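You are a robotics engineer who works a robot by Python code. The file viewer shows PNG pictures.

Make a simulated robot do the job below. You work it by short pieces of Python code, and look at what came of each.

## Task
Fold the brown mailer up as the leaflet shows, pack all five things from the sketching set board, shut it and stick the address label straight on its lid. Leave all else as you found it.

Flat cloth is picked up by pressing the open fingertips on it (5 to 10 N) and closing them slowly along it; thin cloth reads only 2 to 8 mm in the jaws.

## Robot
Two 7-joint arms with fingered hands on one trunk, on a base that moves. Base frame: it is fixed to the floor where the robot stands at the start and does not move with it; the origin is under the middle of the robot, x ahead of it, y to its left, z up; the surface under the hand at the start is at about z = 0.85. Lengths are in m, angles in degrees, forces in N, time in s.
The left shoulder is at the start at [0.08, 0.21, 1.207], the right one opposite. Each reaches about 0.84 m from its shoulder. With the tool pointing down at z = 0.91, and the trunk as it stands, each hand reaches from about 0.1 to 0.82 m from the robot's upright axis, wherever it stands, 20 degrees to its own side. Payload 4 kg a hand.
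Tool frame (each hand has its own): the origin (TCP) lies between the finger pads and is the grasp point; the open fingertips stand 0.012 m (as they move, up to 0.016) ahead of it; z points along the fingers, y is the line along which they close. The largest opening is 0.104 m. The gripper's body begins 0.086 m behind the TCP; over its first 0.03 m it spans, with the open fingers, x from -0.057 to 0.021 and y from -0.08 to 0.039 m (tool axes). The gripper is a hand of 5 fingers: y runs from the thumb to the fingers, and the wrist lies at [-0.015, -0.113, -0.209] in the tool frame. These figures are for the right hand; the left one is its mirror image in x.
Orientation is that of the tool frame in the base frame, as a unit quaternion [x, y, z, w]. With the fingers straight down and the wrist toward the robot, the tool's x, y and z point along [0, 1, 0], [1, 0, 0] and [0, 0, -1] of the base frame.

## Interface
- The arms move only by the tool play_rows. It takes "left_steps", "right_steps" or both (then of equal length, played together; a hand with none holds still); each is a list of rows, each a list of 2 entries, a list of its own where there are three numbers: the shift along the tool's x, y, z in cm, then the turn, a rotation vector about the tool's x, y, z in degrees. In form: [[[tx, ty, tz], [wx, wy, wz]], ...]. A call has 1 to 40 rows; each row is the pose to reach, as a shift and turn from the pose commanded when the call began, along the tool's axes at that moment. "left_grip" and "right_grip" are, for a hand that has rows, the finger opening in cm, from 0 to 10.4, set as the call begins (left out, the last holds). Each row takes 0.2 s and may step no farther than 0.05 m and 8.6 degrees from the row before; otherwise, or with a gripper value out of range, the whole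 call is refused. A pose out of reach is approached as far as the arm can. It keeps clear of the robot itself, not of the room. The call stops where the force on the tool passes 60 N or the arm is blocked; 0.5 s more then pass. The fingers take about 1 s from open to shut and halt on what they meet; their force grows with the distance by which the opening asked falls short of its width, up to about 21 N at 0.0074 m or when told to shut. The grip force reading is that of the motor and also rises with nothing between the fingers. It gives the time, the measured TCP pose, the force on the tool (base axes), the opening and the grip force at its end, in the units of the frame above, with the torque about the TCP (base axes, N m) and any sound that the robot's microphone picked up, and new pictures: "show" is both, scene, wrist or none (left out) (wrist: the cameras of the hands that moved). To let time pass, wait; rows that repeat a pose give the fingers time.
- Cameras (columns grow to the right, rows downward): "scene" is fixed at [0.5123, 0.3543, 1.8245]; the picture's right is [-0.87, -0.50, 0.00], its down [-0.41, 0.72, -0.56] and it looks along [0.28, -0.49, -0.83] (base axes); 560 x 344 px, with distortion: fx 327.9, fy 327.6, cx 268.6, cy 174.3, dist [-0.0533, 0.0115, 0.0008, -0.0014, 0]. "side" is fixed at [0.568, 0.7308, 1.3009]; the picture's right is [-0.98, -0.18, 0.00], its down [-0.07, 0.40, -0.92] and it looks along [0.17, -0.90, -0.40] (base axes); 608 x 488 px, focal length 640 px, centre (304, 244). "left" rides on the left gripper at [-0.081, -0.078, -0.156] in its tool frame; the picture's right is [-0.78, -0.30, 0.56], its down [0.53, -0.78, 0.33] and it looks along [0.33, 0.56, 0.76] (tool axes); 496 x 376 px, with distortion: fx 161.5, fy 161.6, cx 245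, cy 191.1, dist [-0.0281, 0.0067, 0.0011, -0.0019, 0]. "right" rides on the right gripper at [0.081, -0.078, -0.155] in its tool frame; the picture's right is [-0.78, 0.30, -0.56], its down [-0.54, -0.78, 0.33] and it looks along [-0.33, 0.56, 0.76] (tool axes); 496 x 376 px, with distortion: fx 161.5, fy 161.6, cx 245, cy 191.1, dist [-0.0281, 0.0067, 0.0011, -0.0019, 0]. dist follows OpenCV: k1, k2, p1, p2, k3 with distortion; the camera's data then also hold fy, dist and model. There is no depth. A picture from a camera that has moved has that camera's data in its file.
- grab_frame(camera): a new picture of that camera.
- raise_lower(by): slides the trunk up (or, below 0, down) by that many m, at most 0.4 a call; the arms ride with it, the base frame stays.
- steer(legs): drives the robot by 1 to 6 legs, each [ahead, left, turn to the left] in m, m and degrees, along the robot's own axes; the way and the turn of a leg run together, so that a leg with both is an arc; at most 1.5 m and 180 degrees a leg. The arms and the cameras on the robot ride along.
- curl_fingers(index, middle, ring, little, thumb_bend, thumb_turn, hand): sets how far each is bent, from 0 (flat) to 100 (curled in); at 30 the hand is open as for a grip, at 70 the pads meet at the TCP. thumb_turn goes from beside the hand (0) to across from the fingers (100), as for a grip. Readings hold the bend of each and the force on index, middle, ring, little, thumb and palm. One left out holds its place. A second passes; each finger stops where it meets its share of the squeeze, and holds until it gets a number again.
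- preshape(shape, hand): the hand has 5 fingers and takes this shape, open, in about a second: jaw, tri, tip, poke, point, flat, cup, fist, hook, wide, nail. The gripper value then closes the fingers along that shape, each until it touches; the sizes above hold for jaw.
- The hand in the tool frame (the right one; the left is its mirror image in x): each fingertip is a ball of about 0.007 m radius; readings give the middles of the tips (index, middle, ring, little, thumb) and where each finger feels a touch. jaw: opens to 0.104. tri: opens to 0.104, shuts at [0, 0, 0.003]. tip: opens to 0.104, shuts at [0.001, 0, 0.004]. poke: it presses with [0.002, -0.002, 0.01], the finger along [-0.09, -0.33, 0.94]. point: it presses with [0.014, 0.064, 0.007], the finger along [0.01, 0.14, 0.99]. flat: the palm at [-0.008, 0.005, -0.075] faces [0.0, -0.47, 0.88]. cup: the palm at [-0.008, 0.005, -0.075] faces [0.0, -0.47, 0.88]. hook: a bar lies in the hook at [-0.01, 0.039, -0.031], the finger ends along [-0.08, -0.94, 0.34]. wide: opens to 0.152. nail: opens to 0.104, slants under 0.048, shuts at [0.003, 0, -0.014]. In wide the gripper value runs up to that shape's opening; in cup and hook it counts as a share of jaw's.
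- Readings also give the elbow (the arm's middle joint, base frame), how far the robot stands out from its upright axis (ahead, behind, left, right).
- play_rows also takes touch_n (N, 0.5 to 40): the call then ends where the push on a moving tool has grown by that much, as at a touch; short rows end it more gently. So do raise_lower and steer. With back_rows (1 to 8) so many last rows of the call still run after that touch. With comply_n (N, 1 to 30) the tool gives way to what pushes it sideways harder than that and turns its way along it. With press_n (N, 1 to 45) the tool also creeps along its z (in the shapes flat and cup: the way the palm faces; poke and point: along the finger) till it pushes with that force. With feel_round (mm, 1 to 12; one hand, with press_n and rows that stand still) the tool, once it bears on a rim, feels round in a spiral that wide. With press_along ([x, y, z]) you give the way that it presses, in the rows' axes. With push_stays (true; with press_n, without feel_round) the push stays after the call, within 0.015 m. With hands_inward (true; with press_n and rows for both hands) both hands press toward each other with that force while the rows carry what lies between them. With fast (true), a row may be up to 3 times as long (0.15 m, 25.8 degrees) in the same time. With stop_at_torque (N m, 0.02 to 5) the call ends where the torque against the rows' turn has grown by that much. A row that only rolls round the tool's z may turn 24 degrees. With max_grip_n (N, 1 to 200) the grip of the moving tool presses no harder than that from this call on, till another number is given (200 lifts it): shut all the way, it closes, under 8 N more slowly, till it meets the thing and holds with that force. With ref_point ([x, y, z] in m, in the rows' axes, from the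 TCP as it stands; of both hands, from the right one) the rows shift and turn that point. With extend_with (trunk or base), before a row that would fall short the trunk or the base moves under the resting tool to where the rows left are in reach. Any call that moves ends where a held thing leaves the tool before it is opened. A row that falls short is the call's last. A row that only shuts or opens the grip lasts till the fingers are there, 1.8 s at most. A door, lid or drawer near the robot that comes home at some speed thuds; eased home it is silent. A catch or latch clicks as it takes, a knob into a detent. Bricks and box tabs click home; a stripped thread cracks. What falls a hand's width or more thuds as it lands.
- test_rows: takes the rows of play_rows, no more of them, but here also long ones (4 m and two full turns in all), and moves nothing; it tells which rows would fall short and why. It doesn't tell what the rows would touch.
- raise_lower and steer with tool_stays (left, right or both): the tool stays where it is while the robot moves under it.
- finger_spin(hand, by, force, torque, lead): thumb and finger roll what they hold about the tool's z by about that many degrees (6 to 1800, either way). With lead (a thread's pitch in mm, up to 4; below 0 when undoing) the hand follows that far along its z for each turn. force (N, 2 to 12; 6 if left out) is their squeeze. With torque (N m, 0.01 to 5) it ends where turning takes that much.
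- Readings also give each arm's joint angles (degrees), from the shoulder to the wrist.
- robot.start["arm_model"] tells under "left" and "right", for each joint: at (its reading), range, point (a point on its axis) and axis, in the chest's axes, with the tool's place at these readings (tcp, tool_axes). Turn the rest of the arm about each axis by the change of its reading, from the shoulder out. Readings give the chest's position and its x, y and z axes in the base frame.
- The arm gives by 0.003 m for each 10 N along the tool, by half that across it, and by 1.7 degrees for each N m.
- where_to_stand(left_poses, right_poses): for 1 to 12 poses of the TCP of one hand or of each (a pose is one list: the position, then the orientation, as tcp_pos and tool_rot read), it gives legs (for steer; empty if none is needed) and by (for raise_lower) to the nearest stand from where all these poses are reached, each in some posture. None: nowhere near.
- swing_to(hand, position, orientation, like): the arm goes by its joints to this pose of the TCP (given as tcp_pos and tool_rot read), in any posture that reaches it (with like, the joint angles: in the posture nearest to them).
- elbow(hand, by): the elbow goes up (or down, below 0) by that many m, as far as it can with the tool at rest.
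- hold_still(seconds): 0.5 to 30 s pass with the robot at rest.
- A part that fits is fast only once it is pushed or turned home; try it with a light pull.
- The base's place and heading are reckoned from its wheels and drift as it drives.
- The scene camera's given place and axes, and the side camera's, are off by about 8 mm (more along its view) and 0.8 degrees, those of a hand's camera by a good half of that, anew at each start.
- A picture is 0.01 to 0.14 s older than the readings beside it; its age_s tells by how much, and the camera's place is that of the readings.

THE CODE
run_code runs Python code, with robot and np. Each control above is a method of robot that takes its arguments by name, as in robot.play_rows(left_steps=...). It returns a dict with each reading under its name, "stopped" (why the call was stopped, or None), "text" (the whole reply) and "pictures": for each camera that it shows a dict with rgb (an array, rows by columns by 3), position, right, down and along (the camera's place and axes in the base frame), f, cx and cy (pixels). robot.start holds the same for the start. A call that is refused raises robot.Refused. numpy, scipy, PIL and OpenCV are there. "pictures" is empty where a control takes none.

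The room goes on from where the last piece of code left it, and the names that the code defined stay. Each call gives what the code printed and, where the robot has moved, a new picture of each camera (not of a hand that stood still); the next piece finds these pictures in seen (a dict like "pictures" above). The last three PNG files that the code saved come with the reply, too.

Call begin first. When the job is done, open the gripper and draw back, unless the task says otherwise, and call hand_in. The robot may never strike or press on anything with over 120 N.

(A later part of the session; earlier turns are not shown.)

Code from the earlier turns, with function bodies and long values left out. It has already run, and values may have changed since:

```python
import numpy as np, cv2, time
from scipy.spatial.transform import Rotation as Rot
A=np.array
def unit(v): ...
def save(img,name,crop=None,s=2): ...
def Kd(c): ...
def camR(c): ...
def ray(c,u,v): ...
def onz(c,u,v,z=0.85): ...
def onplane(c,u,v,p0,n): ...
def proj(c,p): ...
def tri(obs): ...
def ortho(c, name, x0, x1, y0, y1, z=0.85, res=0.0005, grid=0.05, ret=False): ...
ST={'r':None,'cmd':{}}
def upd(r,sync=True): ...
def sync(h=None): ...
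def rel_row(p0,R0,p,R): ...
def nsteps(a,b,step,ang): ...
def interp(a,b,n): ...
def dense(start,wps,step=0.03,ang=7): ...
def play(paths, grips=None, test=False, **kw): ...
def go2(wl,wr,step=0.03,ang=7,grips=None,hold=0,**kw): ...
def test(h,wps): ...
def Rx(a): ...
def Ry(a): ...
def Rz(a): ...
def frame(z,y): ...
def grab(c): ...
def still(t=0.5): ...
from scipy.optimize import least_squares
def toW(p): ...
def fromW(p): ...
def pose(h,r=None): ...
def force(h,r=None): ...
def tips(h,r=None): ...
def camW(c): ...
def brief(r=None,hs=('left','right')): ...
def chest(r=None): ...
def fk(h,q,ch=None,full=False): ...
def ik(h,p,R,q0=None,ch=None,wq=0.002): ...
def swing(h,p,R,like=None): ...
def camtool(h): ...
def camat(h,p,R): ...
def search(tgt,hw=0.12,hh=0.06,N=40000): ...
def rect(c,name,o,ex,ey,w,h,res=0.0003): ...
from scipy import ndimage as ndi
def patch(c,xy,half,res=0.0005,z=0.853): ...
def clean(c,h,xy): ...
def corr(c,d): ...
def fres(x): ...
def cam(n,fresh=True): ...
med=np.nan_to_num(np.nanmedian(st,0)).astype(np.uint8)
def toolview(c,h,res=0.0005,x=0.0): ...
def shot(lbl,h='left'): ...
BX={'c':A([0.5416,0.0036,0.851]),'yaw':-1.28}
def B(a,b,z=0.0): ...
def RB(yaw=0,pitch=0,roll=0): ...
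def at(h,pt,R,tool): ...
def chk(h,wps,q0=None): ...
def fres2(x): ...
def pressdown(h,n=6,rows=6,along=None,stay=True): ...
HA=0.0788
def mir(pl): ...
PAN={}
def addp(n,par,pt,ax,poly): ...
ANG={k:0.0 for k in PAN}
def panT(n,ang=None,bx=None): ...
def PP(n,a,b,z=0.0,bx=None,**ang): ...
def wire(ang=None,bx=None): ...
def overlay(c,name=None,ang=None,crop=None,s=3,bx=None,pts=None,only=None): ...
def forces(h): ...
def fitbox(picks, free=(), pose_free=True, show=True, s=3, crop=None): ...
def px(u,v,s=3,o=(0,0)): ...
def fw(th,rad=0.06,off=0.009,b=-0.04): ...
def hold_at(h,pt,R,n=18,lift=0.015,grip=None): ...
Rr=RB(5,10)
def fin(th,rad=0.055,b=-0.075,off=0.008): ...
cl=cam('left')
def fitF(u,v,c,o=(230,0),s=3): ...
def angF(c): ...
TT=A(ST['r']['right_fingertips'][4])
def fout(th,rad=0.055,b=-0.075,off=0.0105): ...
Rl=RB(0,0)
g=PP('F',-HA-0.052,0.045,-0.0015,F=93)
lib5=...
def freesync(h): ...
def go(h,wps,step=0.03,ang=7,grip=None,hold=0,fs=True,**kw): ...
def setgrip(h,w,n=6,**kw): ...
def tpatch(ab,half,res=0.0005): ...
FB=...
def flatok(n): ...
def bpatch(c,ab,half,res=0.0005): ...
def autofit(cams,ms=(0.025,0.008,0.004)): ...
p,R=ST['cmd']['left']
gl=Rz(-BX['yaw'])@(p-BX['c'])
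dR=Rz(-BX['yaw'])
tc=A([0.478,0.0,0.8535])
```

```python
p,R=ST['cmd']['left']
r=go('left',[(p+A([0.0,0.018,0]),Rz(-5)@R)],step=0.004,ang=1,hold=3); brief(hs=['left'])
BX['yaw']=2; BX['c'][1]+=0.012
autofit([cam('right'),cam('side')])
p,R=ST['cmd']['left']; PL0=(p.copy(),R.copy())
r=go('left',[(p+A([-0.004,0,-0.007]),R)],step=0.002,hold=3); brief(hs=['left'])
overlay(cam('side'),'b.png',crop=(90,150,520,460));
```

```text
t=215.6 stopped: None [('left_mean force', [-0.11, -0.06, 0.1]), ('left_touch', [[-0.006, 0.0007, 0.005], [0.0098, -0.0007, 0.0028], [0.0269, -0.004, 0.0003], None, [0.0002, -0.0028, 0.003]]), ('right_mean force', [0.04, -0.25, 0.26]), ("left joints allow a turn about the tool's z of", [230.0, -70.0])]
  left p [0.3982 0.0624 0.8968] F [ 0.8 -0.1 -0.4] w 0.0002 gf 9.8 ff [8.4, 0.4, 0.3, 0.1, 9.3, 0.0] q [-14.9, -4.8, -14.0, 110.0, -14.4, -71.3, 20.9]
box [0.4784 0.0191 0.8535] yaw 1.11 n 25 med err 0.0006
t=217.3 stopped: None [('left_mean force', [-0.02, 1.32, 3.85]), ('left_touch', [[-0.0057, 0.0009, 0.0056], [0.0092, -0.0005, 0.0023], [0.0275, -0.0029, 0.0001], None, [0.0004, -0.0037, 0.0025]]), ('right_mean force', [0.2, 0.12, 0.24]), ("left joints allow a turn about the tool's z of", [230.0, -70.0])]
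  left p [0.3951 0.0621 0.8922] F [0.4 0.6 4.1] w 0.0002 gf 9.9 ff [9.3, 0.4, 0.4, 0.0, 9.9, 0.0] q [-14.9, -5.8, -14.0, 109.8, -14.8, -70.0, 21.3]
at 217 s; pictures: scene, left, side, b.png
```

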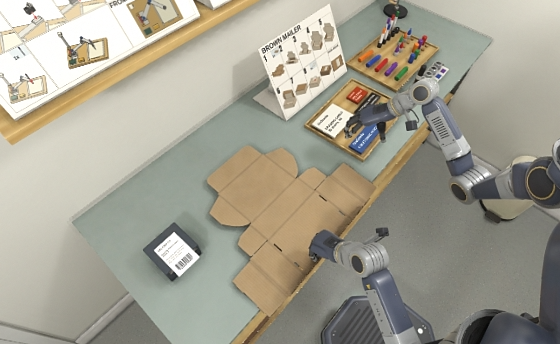

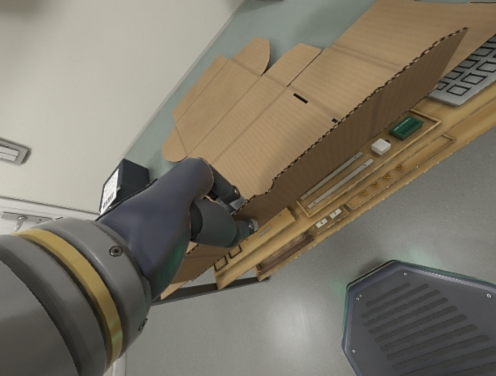

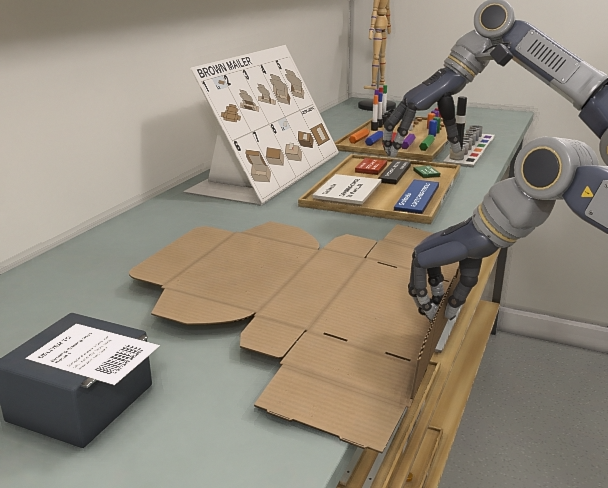

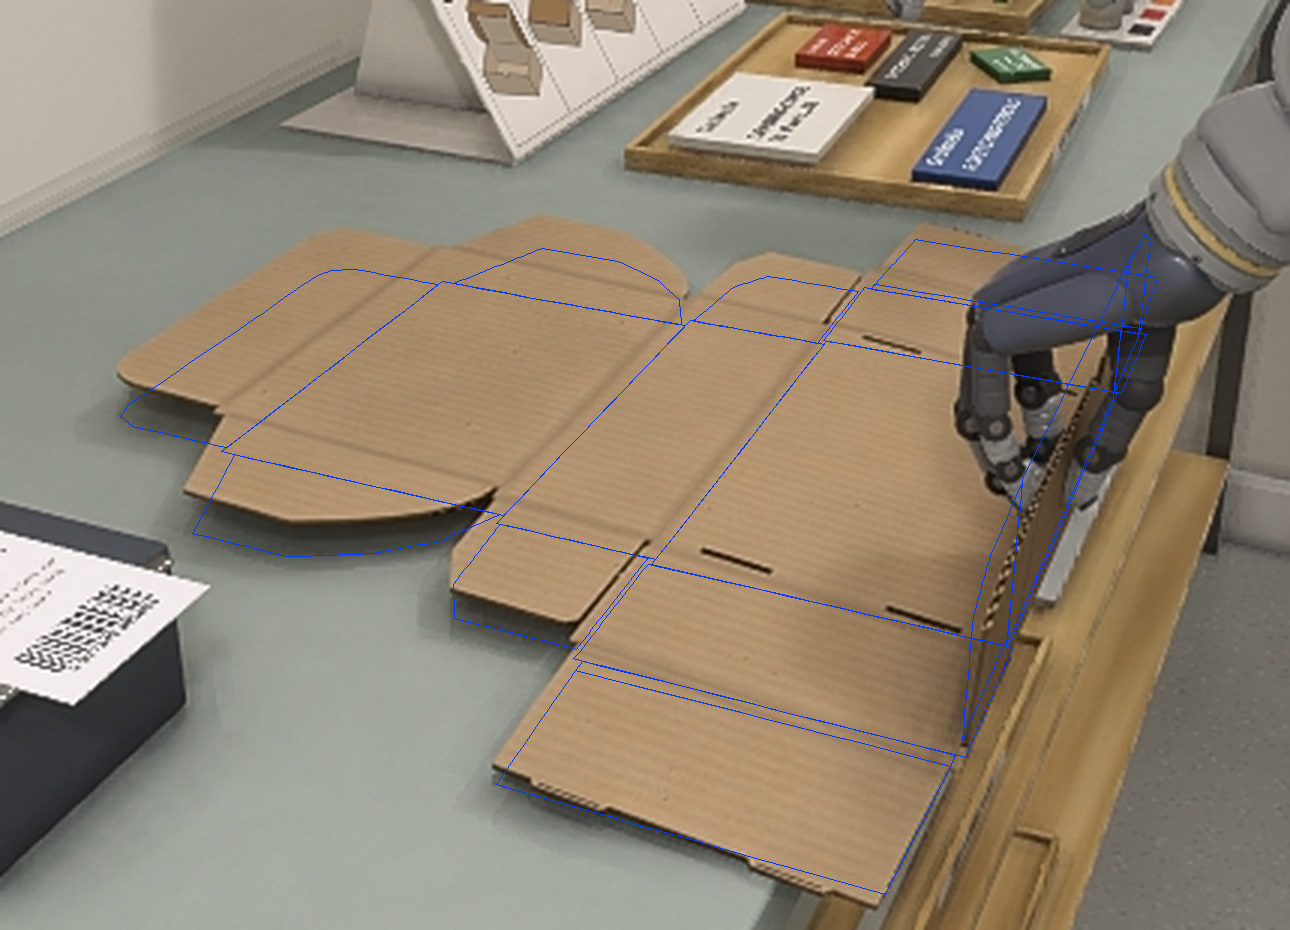

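```python
p,R=PL0
r=go('left',[(p+A([-0.008,0,-0.012]),R)],step=0.002,hold=2); brief(hs=['left'])
upd(robot.preshape(shape='flat',hand='right')); r=still(1.0); print(r['right_fingertips'],r['right_bend'])
r=upd(robot.curl_fingers(hand='right',thumb_bend=100,thumb_turn=15)); r=still(0.5); print(r['right_fingertips'],r['right_bend'])
TI=A(r['right_fingertips'][0])
def kp(th,a=0.25,b=-0.152,off=0.012): return PP('DR',a,b,-off,K=th)
for yaw in (55,70,80):
    print(yaw); chk('right',[at('right',kp(0,off=-0.008),RB(yaw,18),TI)])
chk('right',[at('right',kp(t),RB(y,18),TI) for t,y in ((30,70),(60,85),(90,90),(120,90),(147,90))])
save(cam('right'),'a.png',s=2); overlay(cam('side'),'b.png',crop=(90,150,520,460),s=2);
```

```text
t=218.6 stopped: None [('left_mean force', [0.74, 0.62, 3.76]), ('left_touch', [[-0.0063, 0.0026, 0.0057], [0.0097, -0.0016, 0.0046], None, None, [0.0002, -0.003, 0.0019]]), ('right_mean force', [-0.61, 0.19, 0.37]), ("left joints allow a turn about the tool's z of", [230.0, -70.0])]
  left p [0.392  0.0612 0.8869] F [1.5 1.4 4.1] w 0.0002 gf 10.1 ff [10.4, 0.5, 0.3, 0.0, 10.0, 0.0] q [-15.1, -7.0, -14.2, 109.8, -15.5, -68.7, 22.1]
[[0.0109, 0.0973, -0.0254], [-0.0114, 0.1059, -0.019], [-0.0317, 0.0972, -0.0234], [-0.0551, 0.0737, -0.0343], [0.0409, 0.0574, -0.047]] [0.0, 0.0, 0.0, 2.0, 70.0, 0.0]
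[[0.0109, 0.0973, -0.0254], [-0.0114, 0.1059, -0.019], [-0.0317, 0.0972, -0.0234], [-0.0543, 0.0721, -0.0328], [0.0439, 0.0418, -0.0474]] [0.0, 0.0, 0.0, 4.0, 100.0, 5.0]
55
right [ 0.693 -0.204  0.807] err 0.0242 6.5 [  15.   56.  -28.    3.   94.  -51. -108.] elbow [ 0.31 -0.28  1.13] wrist [ 0.57 -0.33  0.99]
70
right [ 0.714 -0.212  0.807] err 0.0512 14.4 [  15.   59.  -41.    3.  101.  -55. -114.] elbow [ 0.32 -0.29  1.14] wrist [ 0.58 -0.34  1.01]
80
right [ 0.729 -0.213  0.807] err 0.0685 19.7 [  14.   60.  -47.    3.  104.  -58. -118.] elbow [ 0.32 -0.29  1.15] wrist [ 0.59 -0.33  1.02]
right [ 0.696 -0.212  0.874] err 0.0270 8.4 [  16.   64.  -34.    3.   92.  -65. -109.] elbow [ 0.33 -0.3   1.16] wrist [ 0.6  -0.36  1.06]
right [ 0.66  -0.215  0.941] err 0.0189 6.4 [  18.   71.  -49.    3.  101.  -83. -112.] elbow [ 0.34 -0.31  1.19] wrist [ 0.62 -0.37  1.12]
right [ 0.583 -0.216  0.969] err 0.0000 0.0 [  28.   65.  -52.   23.  100.  -93. -104.] elbow [ 0.31 -0.35  1.17] wrist [ 0.6  -0.39  1.13]
right [ 0.496 -0.217  0.951] err 0.0000 0.0 [ 47.  49. -57.  57.  94. -93. -93.] elbow [ 0.21 -0.38  1.1 ] wrist [ 0.51 -0.39  1.12]
right [ 0.435 -0.219  0.9  ] err 0.0000 0.0 [ 59.  38. -62.  66.  87. -94. -97.] elbow [ 0.15 -0.37  1.06] wrist [ 0.45 -0.39  1.06]
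at 223 s; pictures: scene, right, left, side, a.png, b.png
```

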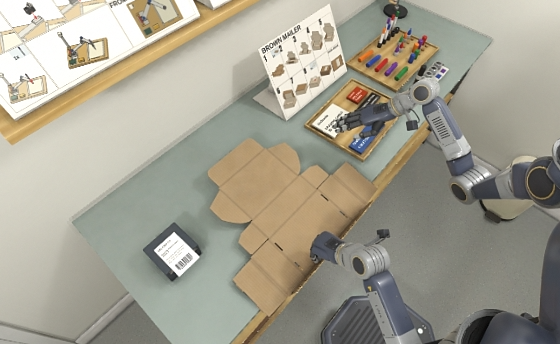

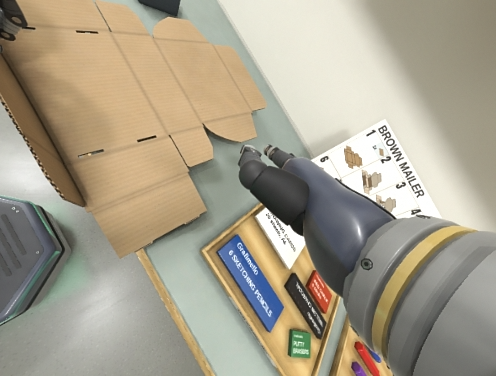

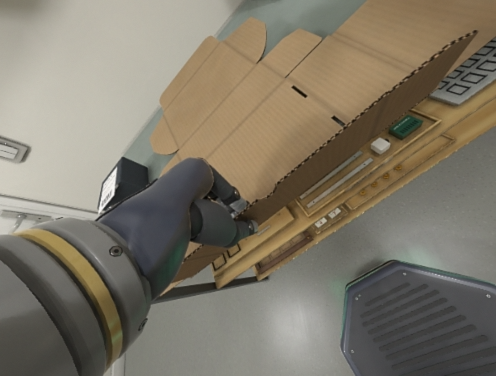

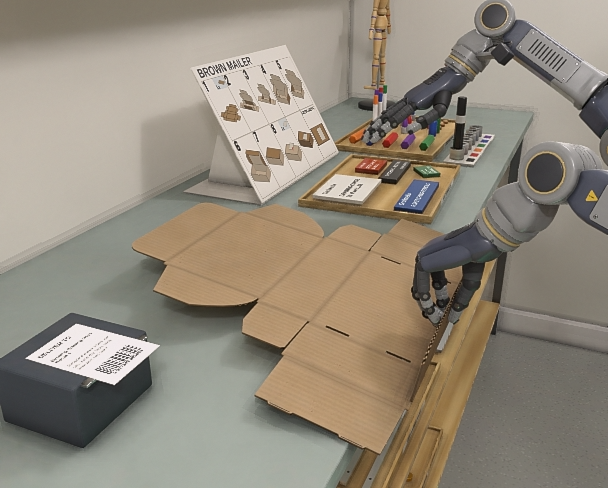

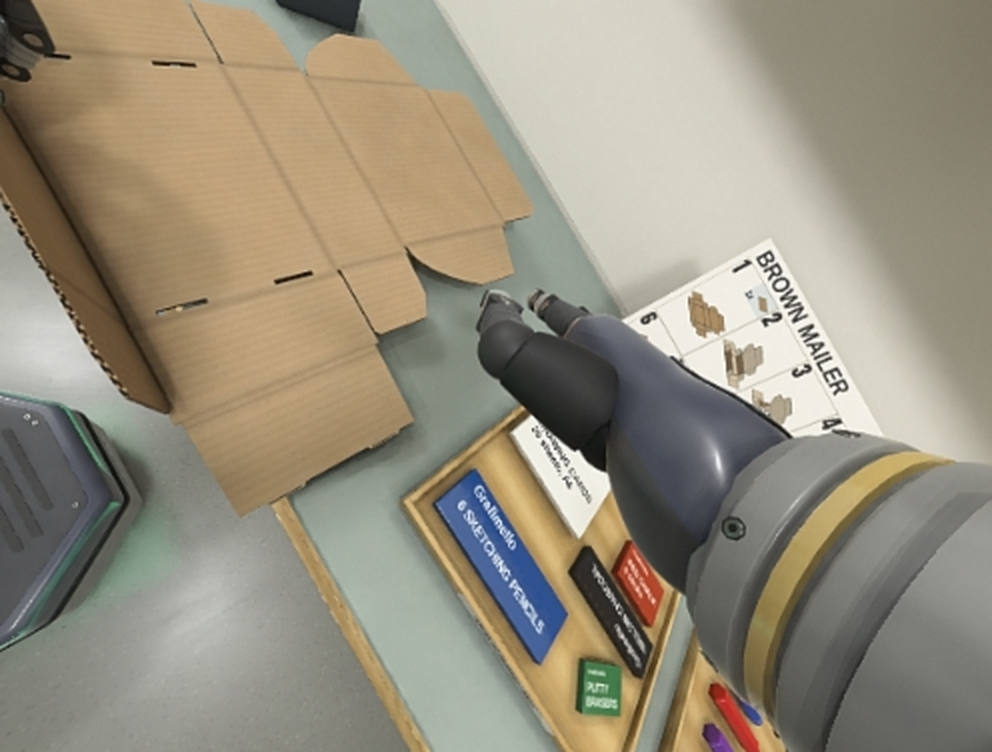

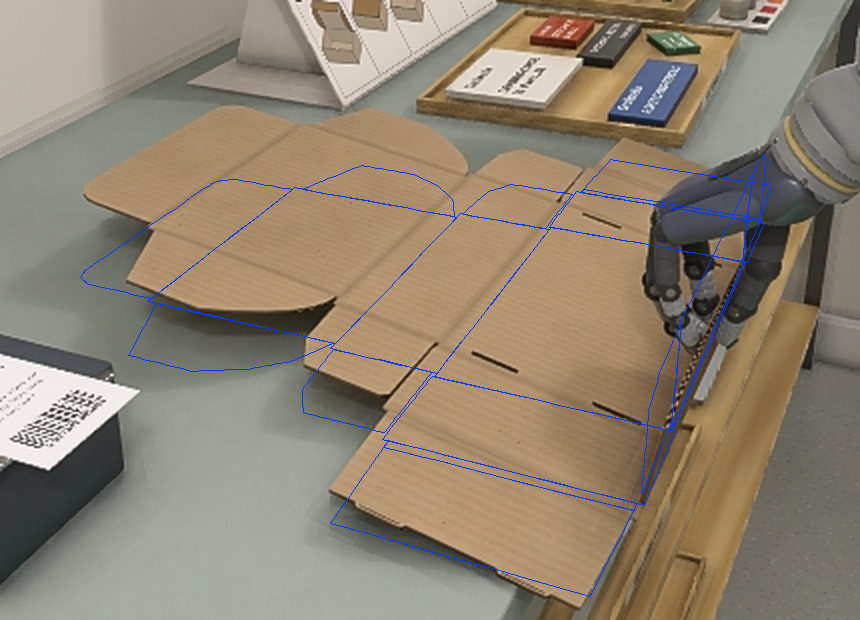

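```python
def chk(h,wps,q0=None,dz=0,du=0,dv=0):
    cp,cR=chest(); ch=(cp+A([du,dv,dz]),cR)
    for p,R in wps:
        q0,e,ea,pts=ik(h,p,R,q0,ch); print(h[0],np.round(p,3),'err %.4f %.1f'%(e,ea),np.round(q0),'elb',np.round(pts[3],2),'wr',np.round(pts[5],2))
def kp(th,a=0.225,b=-0.148,off=0.012): return PP('DR',a,b,-off,K=th)
for dz,du in ((-0.12,0),(-0.07,0.06)):
    print(dz,du)
    chk('right',[at('right',kp(0,off=-0.018),RB(60,18),TI)]+[at('right',kp(t),RB(y,18),TI) for t,y in ((30,68),(60,80),(90,90),(120,90),(147,90))],dz=dz,du=du)
    chk('left',[pose('left'),(B(0.02,0.03,0.012),RB(-80)),(B(0.02,0.25,0.012),RB(0))],dz=dz,du=du)
```

```text
-0.12 0
r [ 0.675 -0.204  0.817] err 0.0000 0.0 [ 18.  60.  -9.  19.  65. -72. -91.] elb [ 0.32 -0.29  1.02] wr [ 0.6  -0.36  0.98]
r [ 0.672 -0.208  0.862] err 0.0000 0.0 [ 18.  68. -10.  12.  65. -80. -95.] elb [ 0.34 -0.3   1.06] wr [ 0.62 -0.37  1.03]
r [ 0.64  -0.211  0.919] err 0.0000 0.0 [ 19.  71. -11.  18.  65. -95. -95.] elb [ 0.34 -0.31  1.07] wr [ 0.63 -0.38  1.08]
r [ 0.583 -0.212  0.944] err 0.0000 0.0 [  24.   64.  -18.   37.   73. -107.  -90.] elb [ 0.32 -0.32  1.04] wr [ 0.6  -0.38  1.11]
r [ 0.509 -0.213  0.93 ] err 0.0000 0.0 [  31.   49.  -19.   63.   74. -113.  -81.] elb [ 0.26 -0.33  0.97] wr [ 0.53 -0.39  1.09]
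r [ 0.456 -0.214  0.886] err 0.0000 0.0 [  37.   37.  -21.   74.   72. -114.  -83.] elb [ 0.21 -0.32  0.94] wr [ 0.47 -0.39  1.05]
l [0.392 0.061 0.887] err 0.0000 0.0 [-17.   8. -15. 123. -12. -96.  19.] elb [0.1  0.21 0.89] wr [0.28 0.09 1.1 ]
l [0.498 0.049 0.866] err 0.0000 0.0 [ -1.  34.  -7.  81.  39. -99. -59.] elb [0.23 0.21 0.93] wr [0.49 0.16 1.07]
l [0.494 0.269 0.866] err 0.0000 0.0 [  8.  17.   7. 106.   6. -87. -12.] elb [0.15 0.22 0.89] wr [0.38 0.28 1.07]
-0.07 0.06
r [ 0.675 -0.204  0.817] err 0.0000 0.0 [ 24.  44. -16.  38.  67. -73. -89.] elb [ 0.31 -0.29  1.01] wr [ 0.6  -0.36  0.98]
r [ 0.672 -0.208  0.862] err 0.0000 0.0 [ 24.  49. -17.  38.  68. -82. -89.] elb [ 0.33 -0.31  1.03] wr [ 0.62 -0.37  1.03]
r [ 0.64  -0.211  0.919] err 0.0000 0.0 [ 27.  53. -19.  44.  70. -96. -89.] elb [ 0.34 -0.32  1.04] wr [ 0.63 -0.38  1.08]
r [ 0.583 -0.212  0.944] err 0.0000 0.0 [  31.   49.  -23.   56.   75. -108.  -87.] elb [ 0.32 -0.33  1.03] wr [ 0.6  -0.38  1.11]
r [ 0.509 -0.213  0.93 ] err 0.0000 0.0 [  40.   36.  -25.   76.   74. -113.  -83.] elb [ 0.26 -0.32  0.98] wr [ 0.53 -0.39  1.09]
r [ 0.456 -0.214  0.886] err 0.0000 0.0 [  49.   25.  -30.   83.   70. -114.  -89.] elb [ 0.2  -0.3   0.96] wr [ 0.47 -0.39  1.05]
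l [0.392 0.061 0.887] err 0.0000 0.0 [-18. -11. -19. 127. -20. -83.  25.] elb [0.07 0.24 0.95] wr [0.28 0.09 1.1 ]
l [0.498 0.049 0.866] err 0.0000 0.0 [ -1.  20.  -8.  91.  37. -95. -61.] elb [0.22 0.21 0.95] wr [0.49 0.16 1.07]
l [0.494 0.269 0.866] err 0.0000 0.0 [ 12.   1.   5. 113.  10. -78. -15.] elb [0.12 0.2  0.94] wr [0.38 0.28 1.07]
at 223 s; pictures: none, as the robot has not moved
```

```python
r=upd(robot.raise_lower(by=-0.12,tool_stays='both')); brief()
Rr=RB(58,18)
w1=at('right',kp(0,b=-0.21,off=-0.07),Rr,TI); w2=at('right',kp(0,b=-0.21,off=-0.018),Rr,TI); w3=at('right',kp(0,off=-0.018),Rr,TI)
print(test('right',[w1,w2,w3]))
r=go('right',[w1],step=0.02)
r=go('right',[w2,w3],step=0.01,touch_n=2.5); brief(); print(tips('right'))
overlay(cam('side'),'b.png',crop=(90,150,520,460),s=3,only=[]);
```

```text
t=225.3 stopped: None [('left_touch', [[-0.0071, 0.0009, 0.0067], [0.0099, -0.0023, 0.0029], [0.0255, -0.0036, 0.0007], None, [-0.0002, -0.0032, 0.0029]])]
  left p [0.3916 0.0608 0.8864] F [0.1 0.3 3.8] w 0.0002 gf 9.9 ff [9.2, 0.5, 1.0, 0.1, 10.2, 0.0] q [-16.0, 7.6, -15.7, 123.5, -12.7, -96.8, 19.0]
  right p [ 0.5201 -0.3007  1.003 ] F [-0.3 -0.1 -0.1] w 0.0522 gf 0.2 ff [0.1, 0.0, 0.0, 0.0, 0.0, 0.0] q [40.4, 50.0, -22.0, 92.4, 48.1, -105.8, -26.4]
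every row is in reach
right fingertips at the last pose, as now bent (base frame): [[0.781, -0.274, 0.872], [0.805, -0.283, 0.869], [0.813, -0.305, 0.871], [0.811, -0.339, 0.872], [0.717, -0.294, 0.876]]
t=233.0 stopped: None [('left_touch', [[-0.0073, 0.0015, 0.006], [0.0096, -0.0021, 0.0029], [0.0261, -0.0046, 0.0014], None, [0.0001, -0.0038, 0.0035]]), ("right joints allow a turn about the tool's z of", [170.0, -10.0])]
  left p [0.3905 0.0613 0.8867] F [-0.3 -0.6  4. ] w 0.0002 gf 9.3 ff [8.9, 0.7, 0.9, 0.1, 10.0, 0.0] q [-16.0, 7.5, -15.7, 123.6, -12.8, -96.7, 19.0]
  right p [ 0.6729 -0.2026  0.8161] F [-0.4 -0.3  0. ] w 0.0522 gf 0.1 ff [0.0, 0.1, 0.1, 0.0, 0.0, 0.0] q [19.5, 55.5, -14.5, 27.9, 67.1, -71.0, -85.6]
[[ 0.7073 -0.1241  0.8698]
 [ 0.7316 -0.1269  0.8663]
 [ 0.7441 -0.1456  0.8679]
 [ 0.7509 -0.1784  0.8699]
 [ 0.6484 -0.1582  0.8739]]
at 233 s; pictures: scene, right, side, b.png
```

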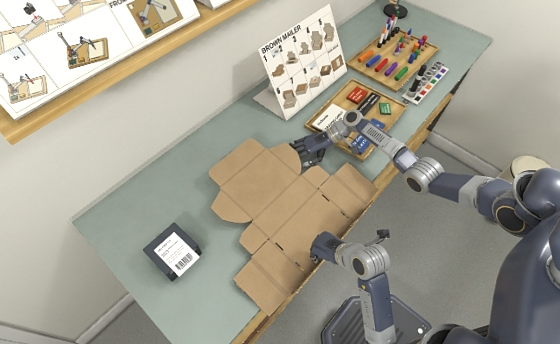

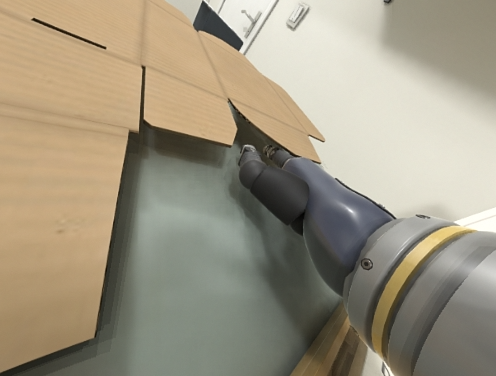

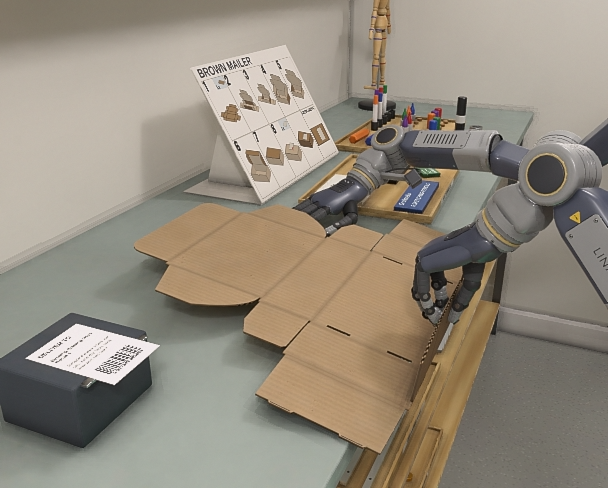

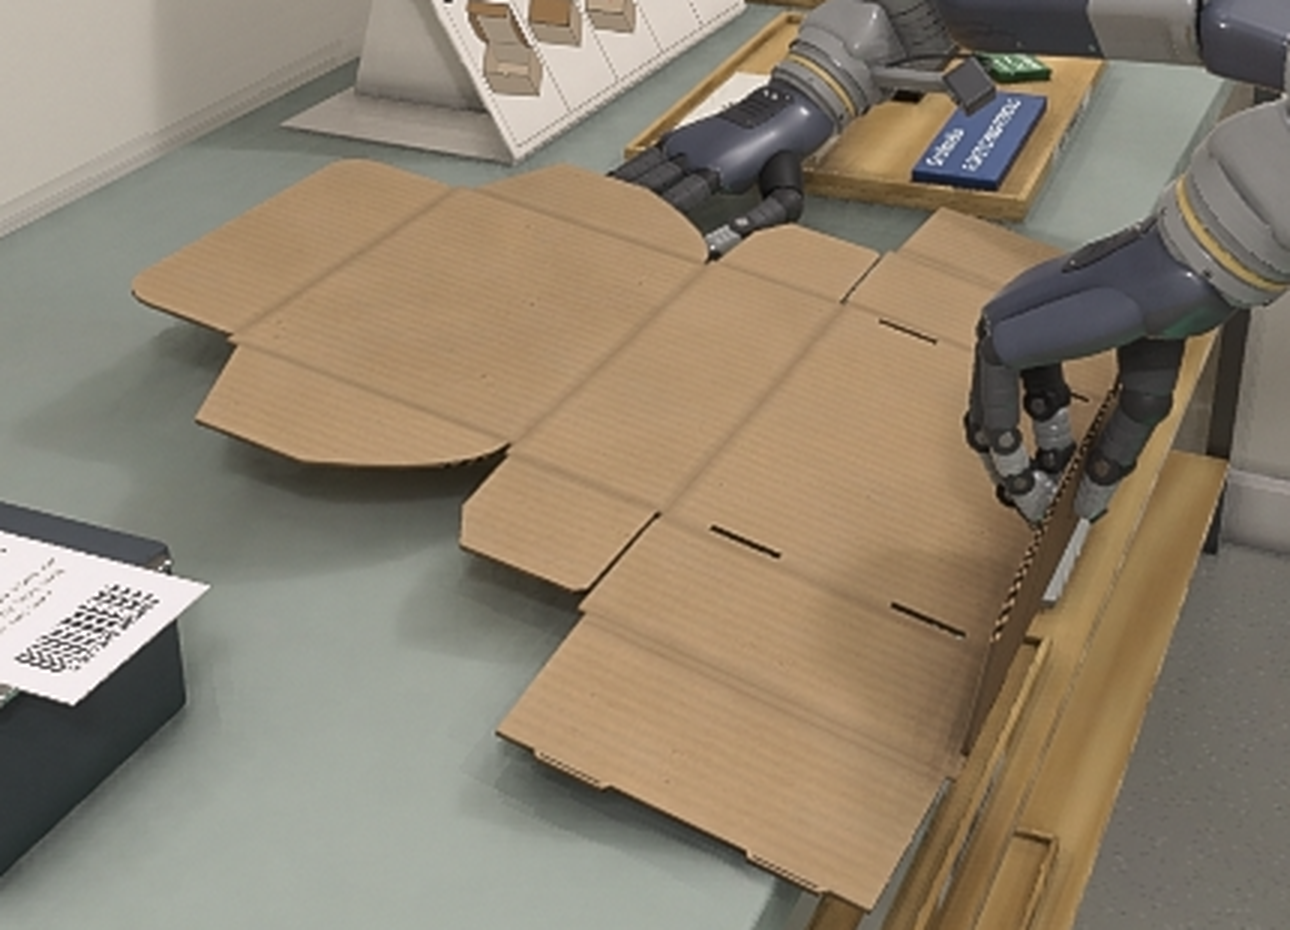

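```python
p,R=PL0
r=go('left',[(p+A([-0.002,0,-0.003]),R)],step=0.003,hold=1,fs=False); brief()
r=setgrip('left',4.0,max_grip_n=200)
r=go('left',[(p+A([0,0,0.075]),R)],step=0.015)
Rl=RB(-80)
r=go('left',[(B(0.015,0.0,0.12),Rl),(B(0.015,0.0,0.04),Rl)],step=0.02,grip=8.5)
r=go('left',[(B(0.015,0.0,0.008),Rl)],step=0.004,touch_n=8); brief()
r=pressdown('left',20,rows=10); brief()
cl=cam('left'); autofit([cl,cam('side')],ms=(0.012,0.005))
overlay(cl,'a.png',s=2);
```

```text
t=234.0 stopped: None [('left_touch', [[-0.007, 0.001, 0.0047], [0.01, -0.0021, 0.0019], [0.0261, -0.0043, 0.0002], None, [-0.0002, -0.0038, 0.0034]]), ('right_touch', [None, [-0.008, 0.0702, -0.0635], None, None, None]), ("left joints allow a turn about the tool's z of", [240.0, -40.0])]
  left p [0.3974 0.0611 0.8925] F [-0.8  0.1  0.7] w 0.0002 gf 9.6 ff [7.6, 0.9, 1.1, 0.0, 10.0, 0.1] q [-15.9, 9.9, -15.4, 123.0, -11.9, -98.5, 18.5]
  right p [ 0.6731 -0.203   0.8157] F [-0.2 -0.4 -0.4] w 0.0522 gf 0.3 ff [0.0, 0.7, 0.0, 0.0, 0.0, 0.1] q [19.5, 55.5, -14.5, 27.9, 67.1, -71.0, -85.6]
t=243.7 stopped: None [('left_touch', [None, [0.0089, 0.0496, 0.0121], None, None, None]), ('right_touch', [[0.0144, 0.0684, -0.0601], None, None, None, None]), ("left joints allow a turn about the tool's z of", [130.0, -240.0])]
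  left p [0.4944 0.0183 0.8646] F [0.3 0.5 5.5] w 0.0858 gf 0.1 ff [0.0, 5.6, 0.0, 0.1, 0.2, 0.0] q [-17.7, 33.6, 10.6, 83.0, 29.5, -100.3, -60.9]
  right p [ 0.6723 -0.2014  0.8141] F [-0.4 -0.3 -2.8] w 0.0511 gf 1.3 ff [2.1, 0.0, 0.1, 0.0, 0.1, 0.0] q [19.5, 55.2, -14.5, 28.4, 67.0, -71.0, -85.4]
t=246.3 stopped: None [('left_mean force', [0.2, 1.17, 18.83]), ('left_still pressing with', 20), ('left_touch', [None, [0.008, 0.0509, 0.0123], None, None, [-0.003, -0.0565, 0.01]]), ('right_mean force', [-0.06, -0.12, -1.9]), ('right_touch', [[0.0139, 0.0686, -0.0621], None, None, None, None]), ("left joints allow a turn about the tool's z of", [130.0, -230.0])]
  left p [0.4948 0.0185 0.8641] F [-1.5  2.2 19.2] w 0.0834 gf 0.1 ff [0.0, 12.8, 0.1, 0.1, 6.3, 0.0] q [-17.5, 33.3, 10.7, 82.9, 29.8, -99.6, -61.3]
  right p [ 0.6713 -0.201   0.8154] F [ 0.3 -0.7 -1.5] w 0.0515 gf 0.9 ff [1.8, 0.0, 0.0, 0.1, 0.0, 0.0] q [19.4, 55.5, -14.5, 27.9, 67.1, -70.9, -85.6]
box [0.477  0.0178 0.8535] yaw 0.22 n 3 med err 0.0000
at 246 s; pictures: scene, left, side, a.png
```

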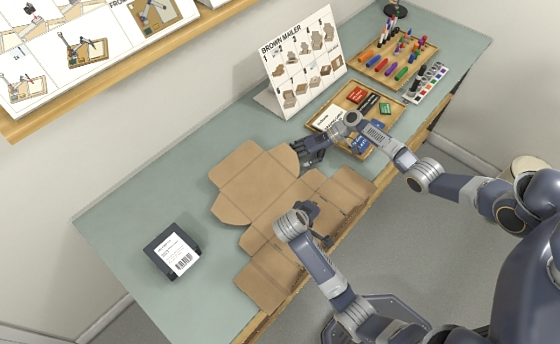

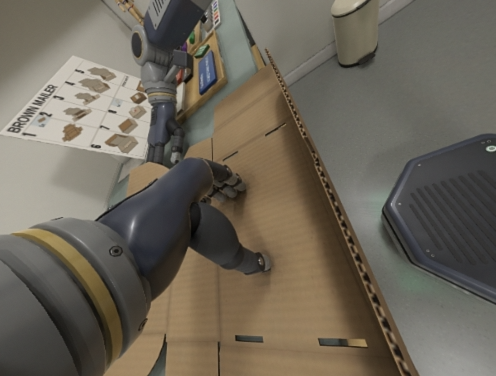

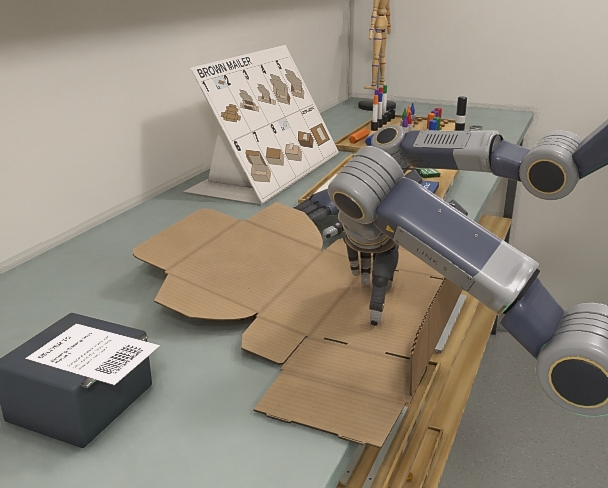

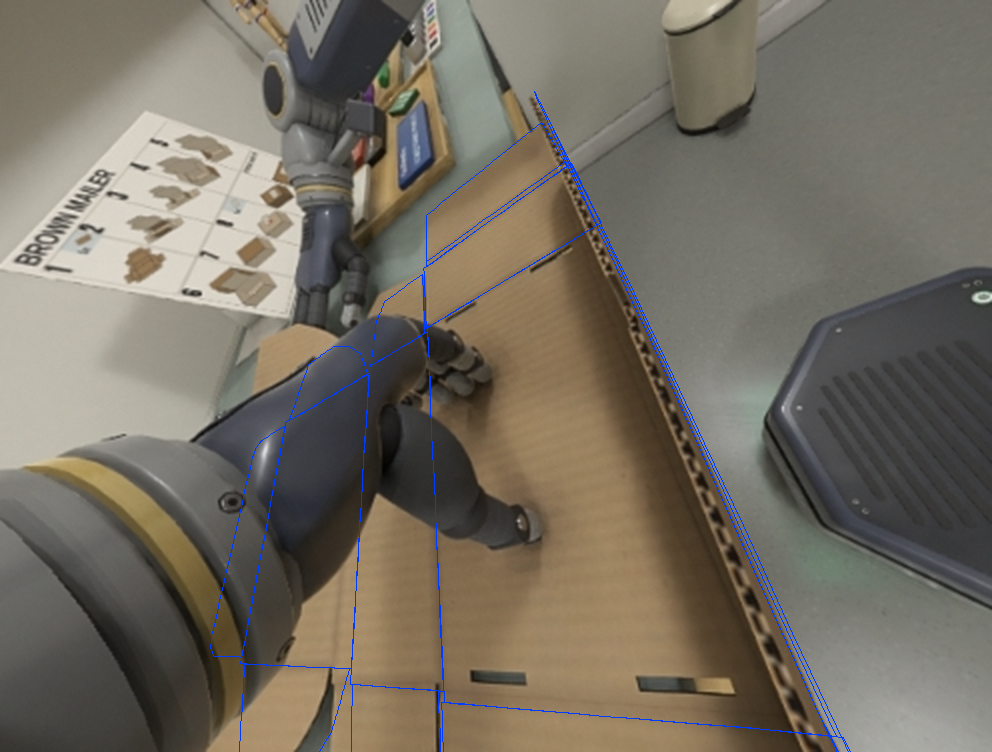

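```python
fitbox([(cl,'base',-.058,.117,0,*px(735,687,2)),(cl,'base',.058,.117,0,*px(471,677,2)),(cl,'base',-.058,-.117,0,*px(572,249,2)),(cl,'base',.058,-.117,0,*px(447,320,2))])
def ky(t): return np.interp(t,[0,30,60,90,150],[58,66,78,88,90])
def kp(th,a=0.225,b=-0.143,off=0.012): return PP('DR',a,b,-off,K=th)
print(tips('right')[0],kp(10))
for t0,t1 in ((15,40),(45,70)):
    r=go('right',[at('right',kp(t),RB(ky(t),18),TI) for t in range(t0,t1+1,5)],step=0.008,hold=3,fs=False); brief()
    cs=cam('side'); overlay(cs,'a.png' if t0<20 else 'b.png',{'K':t1},crop=(90,80,520,460),s=2.5)
```

```text
box [0.478  0.0144 0.8535] yaw -0.04 {} res [-0.2  0.5  0.3  0.1 -0.4 -1.9 -0.9  0.1]
[ 0.7042 -0.1234  0.8673] [ 0.7025 -0.1288  0.867 ]
t=249.4 stopped: None [('left_mean force', [-0.59, 3.17, 21.18]), ('left_still pressing with', 20), ('left_touch', [None, [0.0084, 0.0509, 0.0126], None, None, [-0.0029, -0.056, 0.0105]]), ('right_mean force', [0.3, -1.24, -2.32]), ('right_touch', [[0.0151, 0.0876, -0.0405], None, None, None, None]), ("right joints allow a turn about the tool's z of", [190.0, -10.0])]
  left p [0.4947 0.0185 0.8645] F [-2.4  3.7 20.7] w 0.0865 gf 0.1 ff [0.0, 13.9, 0.0, 0.0, 7.6, 0.0] q [-17.5, 33.2, 10.6, 82.8, 29.8, -99.5, -61.6]
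  right p [ 0.6558 -0.2124  0.8804] F [ 0.6 -1.2 -2.3] w 0.0515 gf 1.5 ff [2.6, 0.1, 0.0, 0.0, 0.0, 0.0] q [21.6, 62.7, -17.1, 27.5, 69.8, -84.4, -87.2]
t=252.5 stopped: None [('left_mean force', [-0.5, 3.69, 21.17]), ('left_still pressing with', 20), ('left_touch', [None, [0.0082, 0.0513, 0.0119], None, None, [-0.0034, -0.0565, 0.0105]]), ('right_mean force', [1.1, -1.78, -1.5]), ('right_touch', [[0.0131, 0.1011, -0.0199], None, None, None, None]), ("right joints allow a turn about the tool's z of", [220.0, -20.0])]
  left p [0.4948 0.0185 0.8644] F [-1.4  2.4 22. ] w 0.0856 gf 0.0 ff [0.0, 11.0, 0.0, 0.1, 10.4, 0.1] q [-17.5, 33.2, 10.6, 82.8, 29.8, -99.5, -61.5]
  right p [ 0.6141 -0.214   0.9295] F [ 2.1 -2.  -1.4] w 0.0518 gf 1.4 ff [2.8, 0.0, 0.1, 0.1, 0.0, 0.0] q [23.9, 63.1, -17.4, 36.2, 71.0, -98.5, -86.2]
at 253 s; pictures: scene, right, side, a.png, b.png
```

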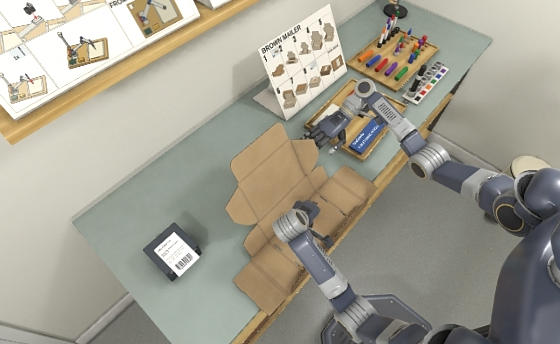

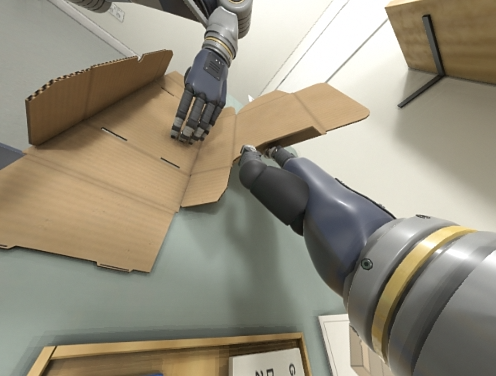

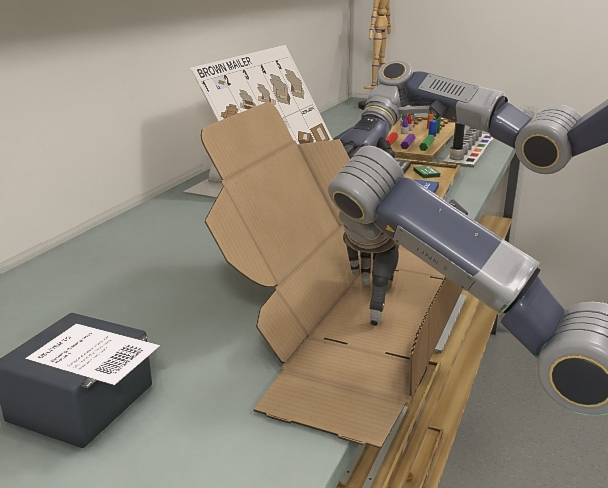

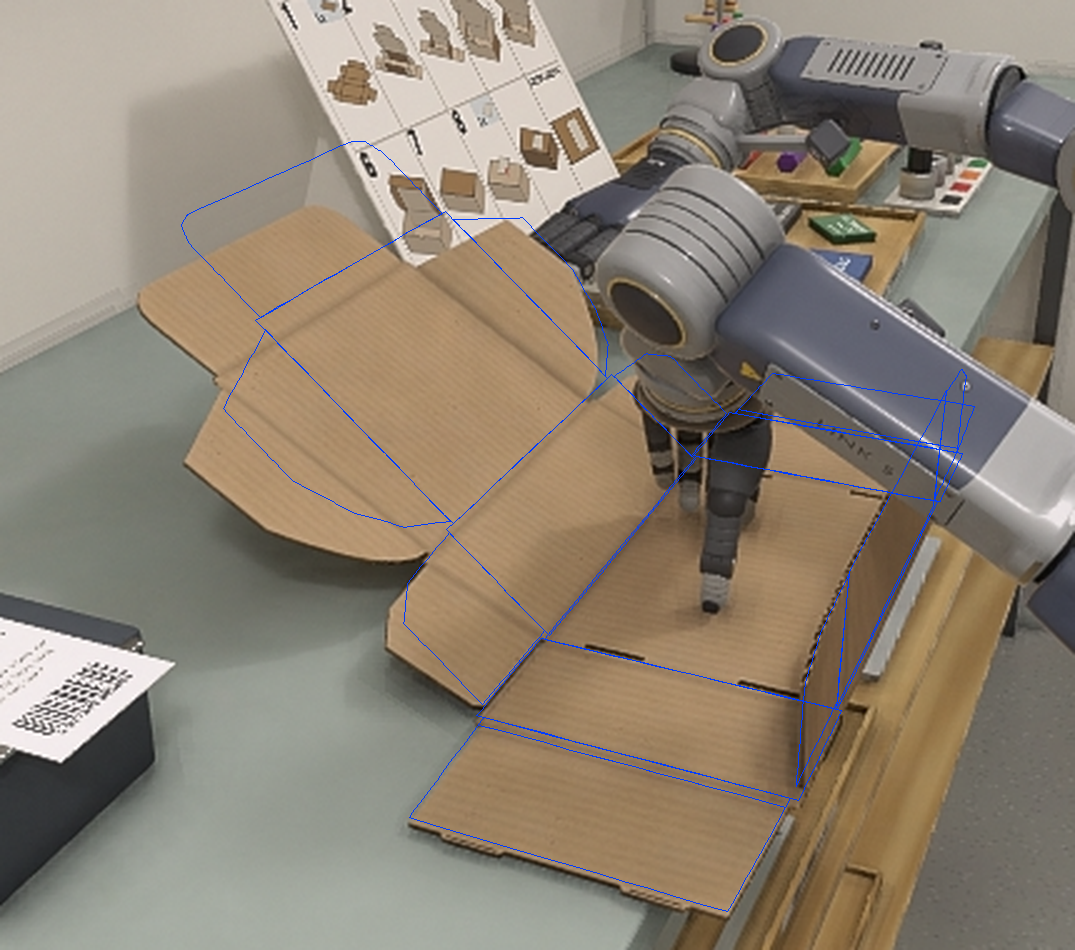

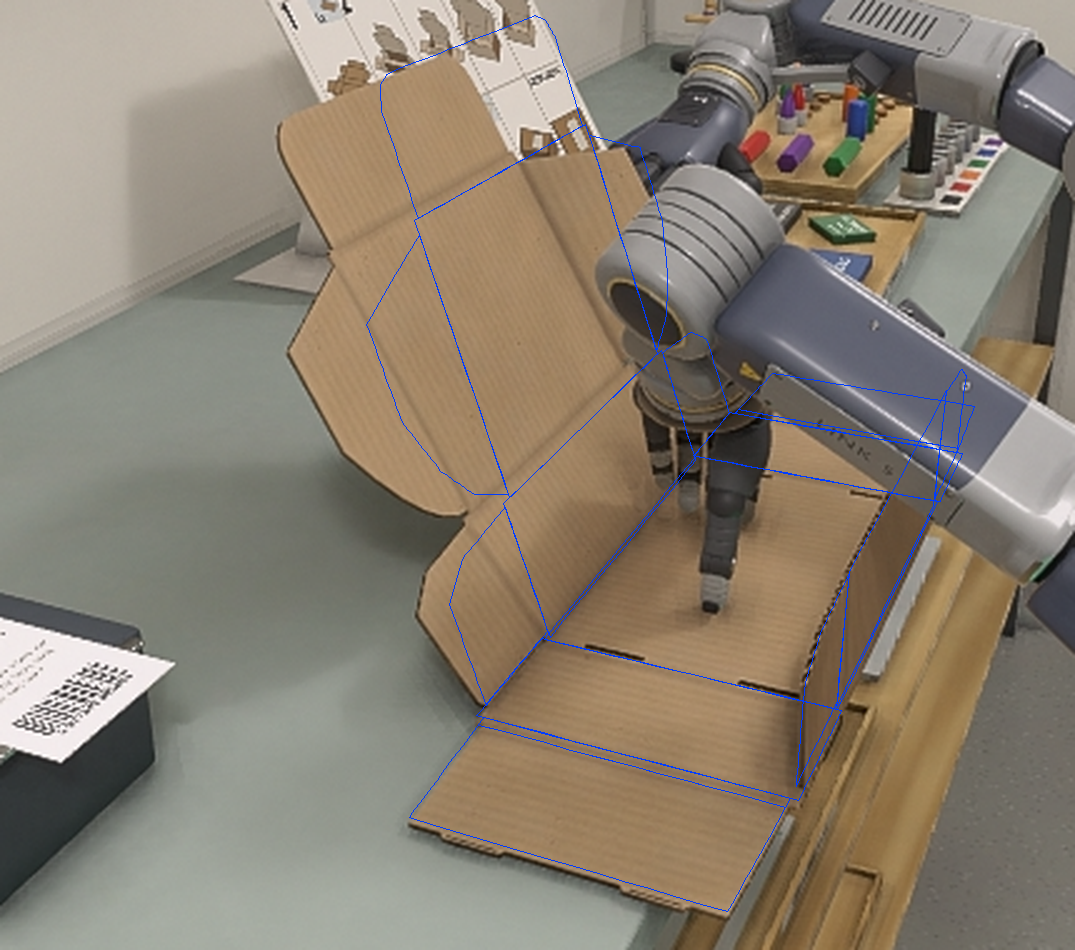

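```python
def ky(t): return np.interp(t,[0,30,60,90,150],[58,70,82,90,90])
wps=[at('right',kp(t),RB(ky(t),14),TI) for t in (60,50,40,33)]+[at('right',kp(33,b=-0.104),RB(ky(33),10),TI)]+[at('right',kp(t,b=-0.104),RB(ky(t),10),TI) for t in range(40,76,5)]
chk('right',wps[3:5]+wps[-1:])
r=go('right',wps[:5],step=0.008,hold=2,fs=False); print(forces('right'))
overlay(cam('side'),'a.png',{'K':33},crop=(90,80,520,460),s=2)
r=go('right',wps[5:],step=0.008,hold=3,fs=False); brief()
overlay(cam('side'),'b.png',{'K':75},crop=(90,80,520,460),s=2.5);
```

```text
r [ 0.667 -0.216  0.875] err 0.0000 0.0 [ 18.  70. -18.  14.  69. -82. -93.] elb [ 0.34 -0.3   1.07] wr [ 0.63 -0.37  1.05]
r [ 0.666 -0.18   0.881] err 0.0000 0.0 [ 16.  67. -21.  24.  66. -81. -83.] elb [ 0.33 -0.29  1.05] wr [ 0.63 -0.32  1.07]
r [ 0.609 -0.182  0.949] err 0.0000 0.0 [  20.   66.  -22.   39.   69. -100.  -82.] elb [ 0.33 -0.31  1.05] wr [ 0.61 -0.33  1.13]
(array([ 1.8, -2.3, -0.4]), [0.9, 0.0, 0.0, 0.1, 2.7, 0.0])
t=260.7 stopped: None [('left_mean force', [-0.33, 3.68, 20.33]), ('left_still pressing with', 20), ('left_touch', [None, [0.0084, 0.0506, 0.0114], None, None, [-0.0029, -0.0567, 0.0109]]), ('right_mean force', [0.65, -3.11, -5.67]), ('right_touch', [[0.0139, 0.0918, -0.0284], None, None, None, [0.0601, 0.0471, -0.0468]]), ("right joints allow a turn about the tool's z of", [160.0, -30.0])]
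  left p [0.494  0.0194 0.8655] F [-1.7  2.9 20.3] w 0.0855 gf 0.0 ff [0.1, 14.2, 0.0, 0.0, 6.3, 0.0] q [-17.5, 33.3, 10.7, 83.0, 29.8, -99.7, -61.3]
  right p [ 0.6087 -0.182   0.9446] F [ 2.3 -2.3 -5.4] w 0.0592 gf 4.4 ff [3.9, 0.1, 0.0, 0.1, 4.9, 0.1] q [20.4, 65.0, -22.6, 42.0, 68.6, -100.1, -80.3]
at 261 s; pictures: scene, right, side, a.png, b.png
```

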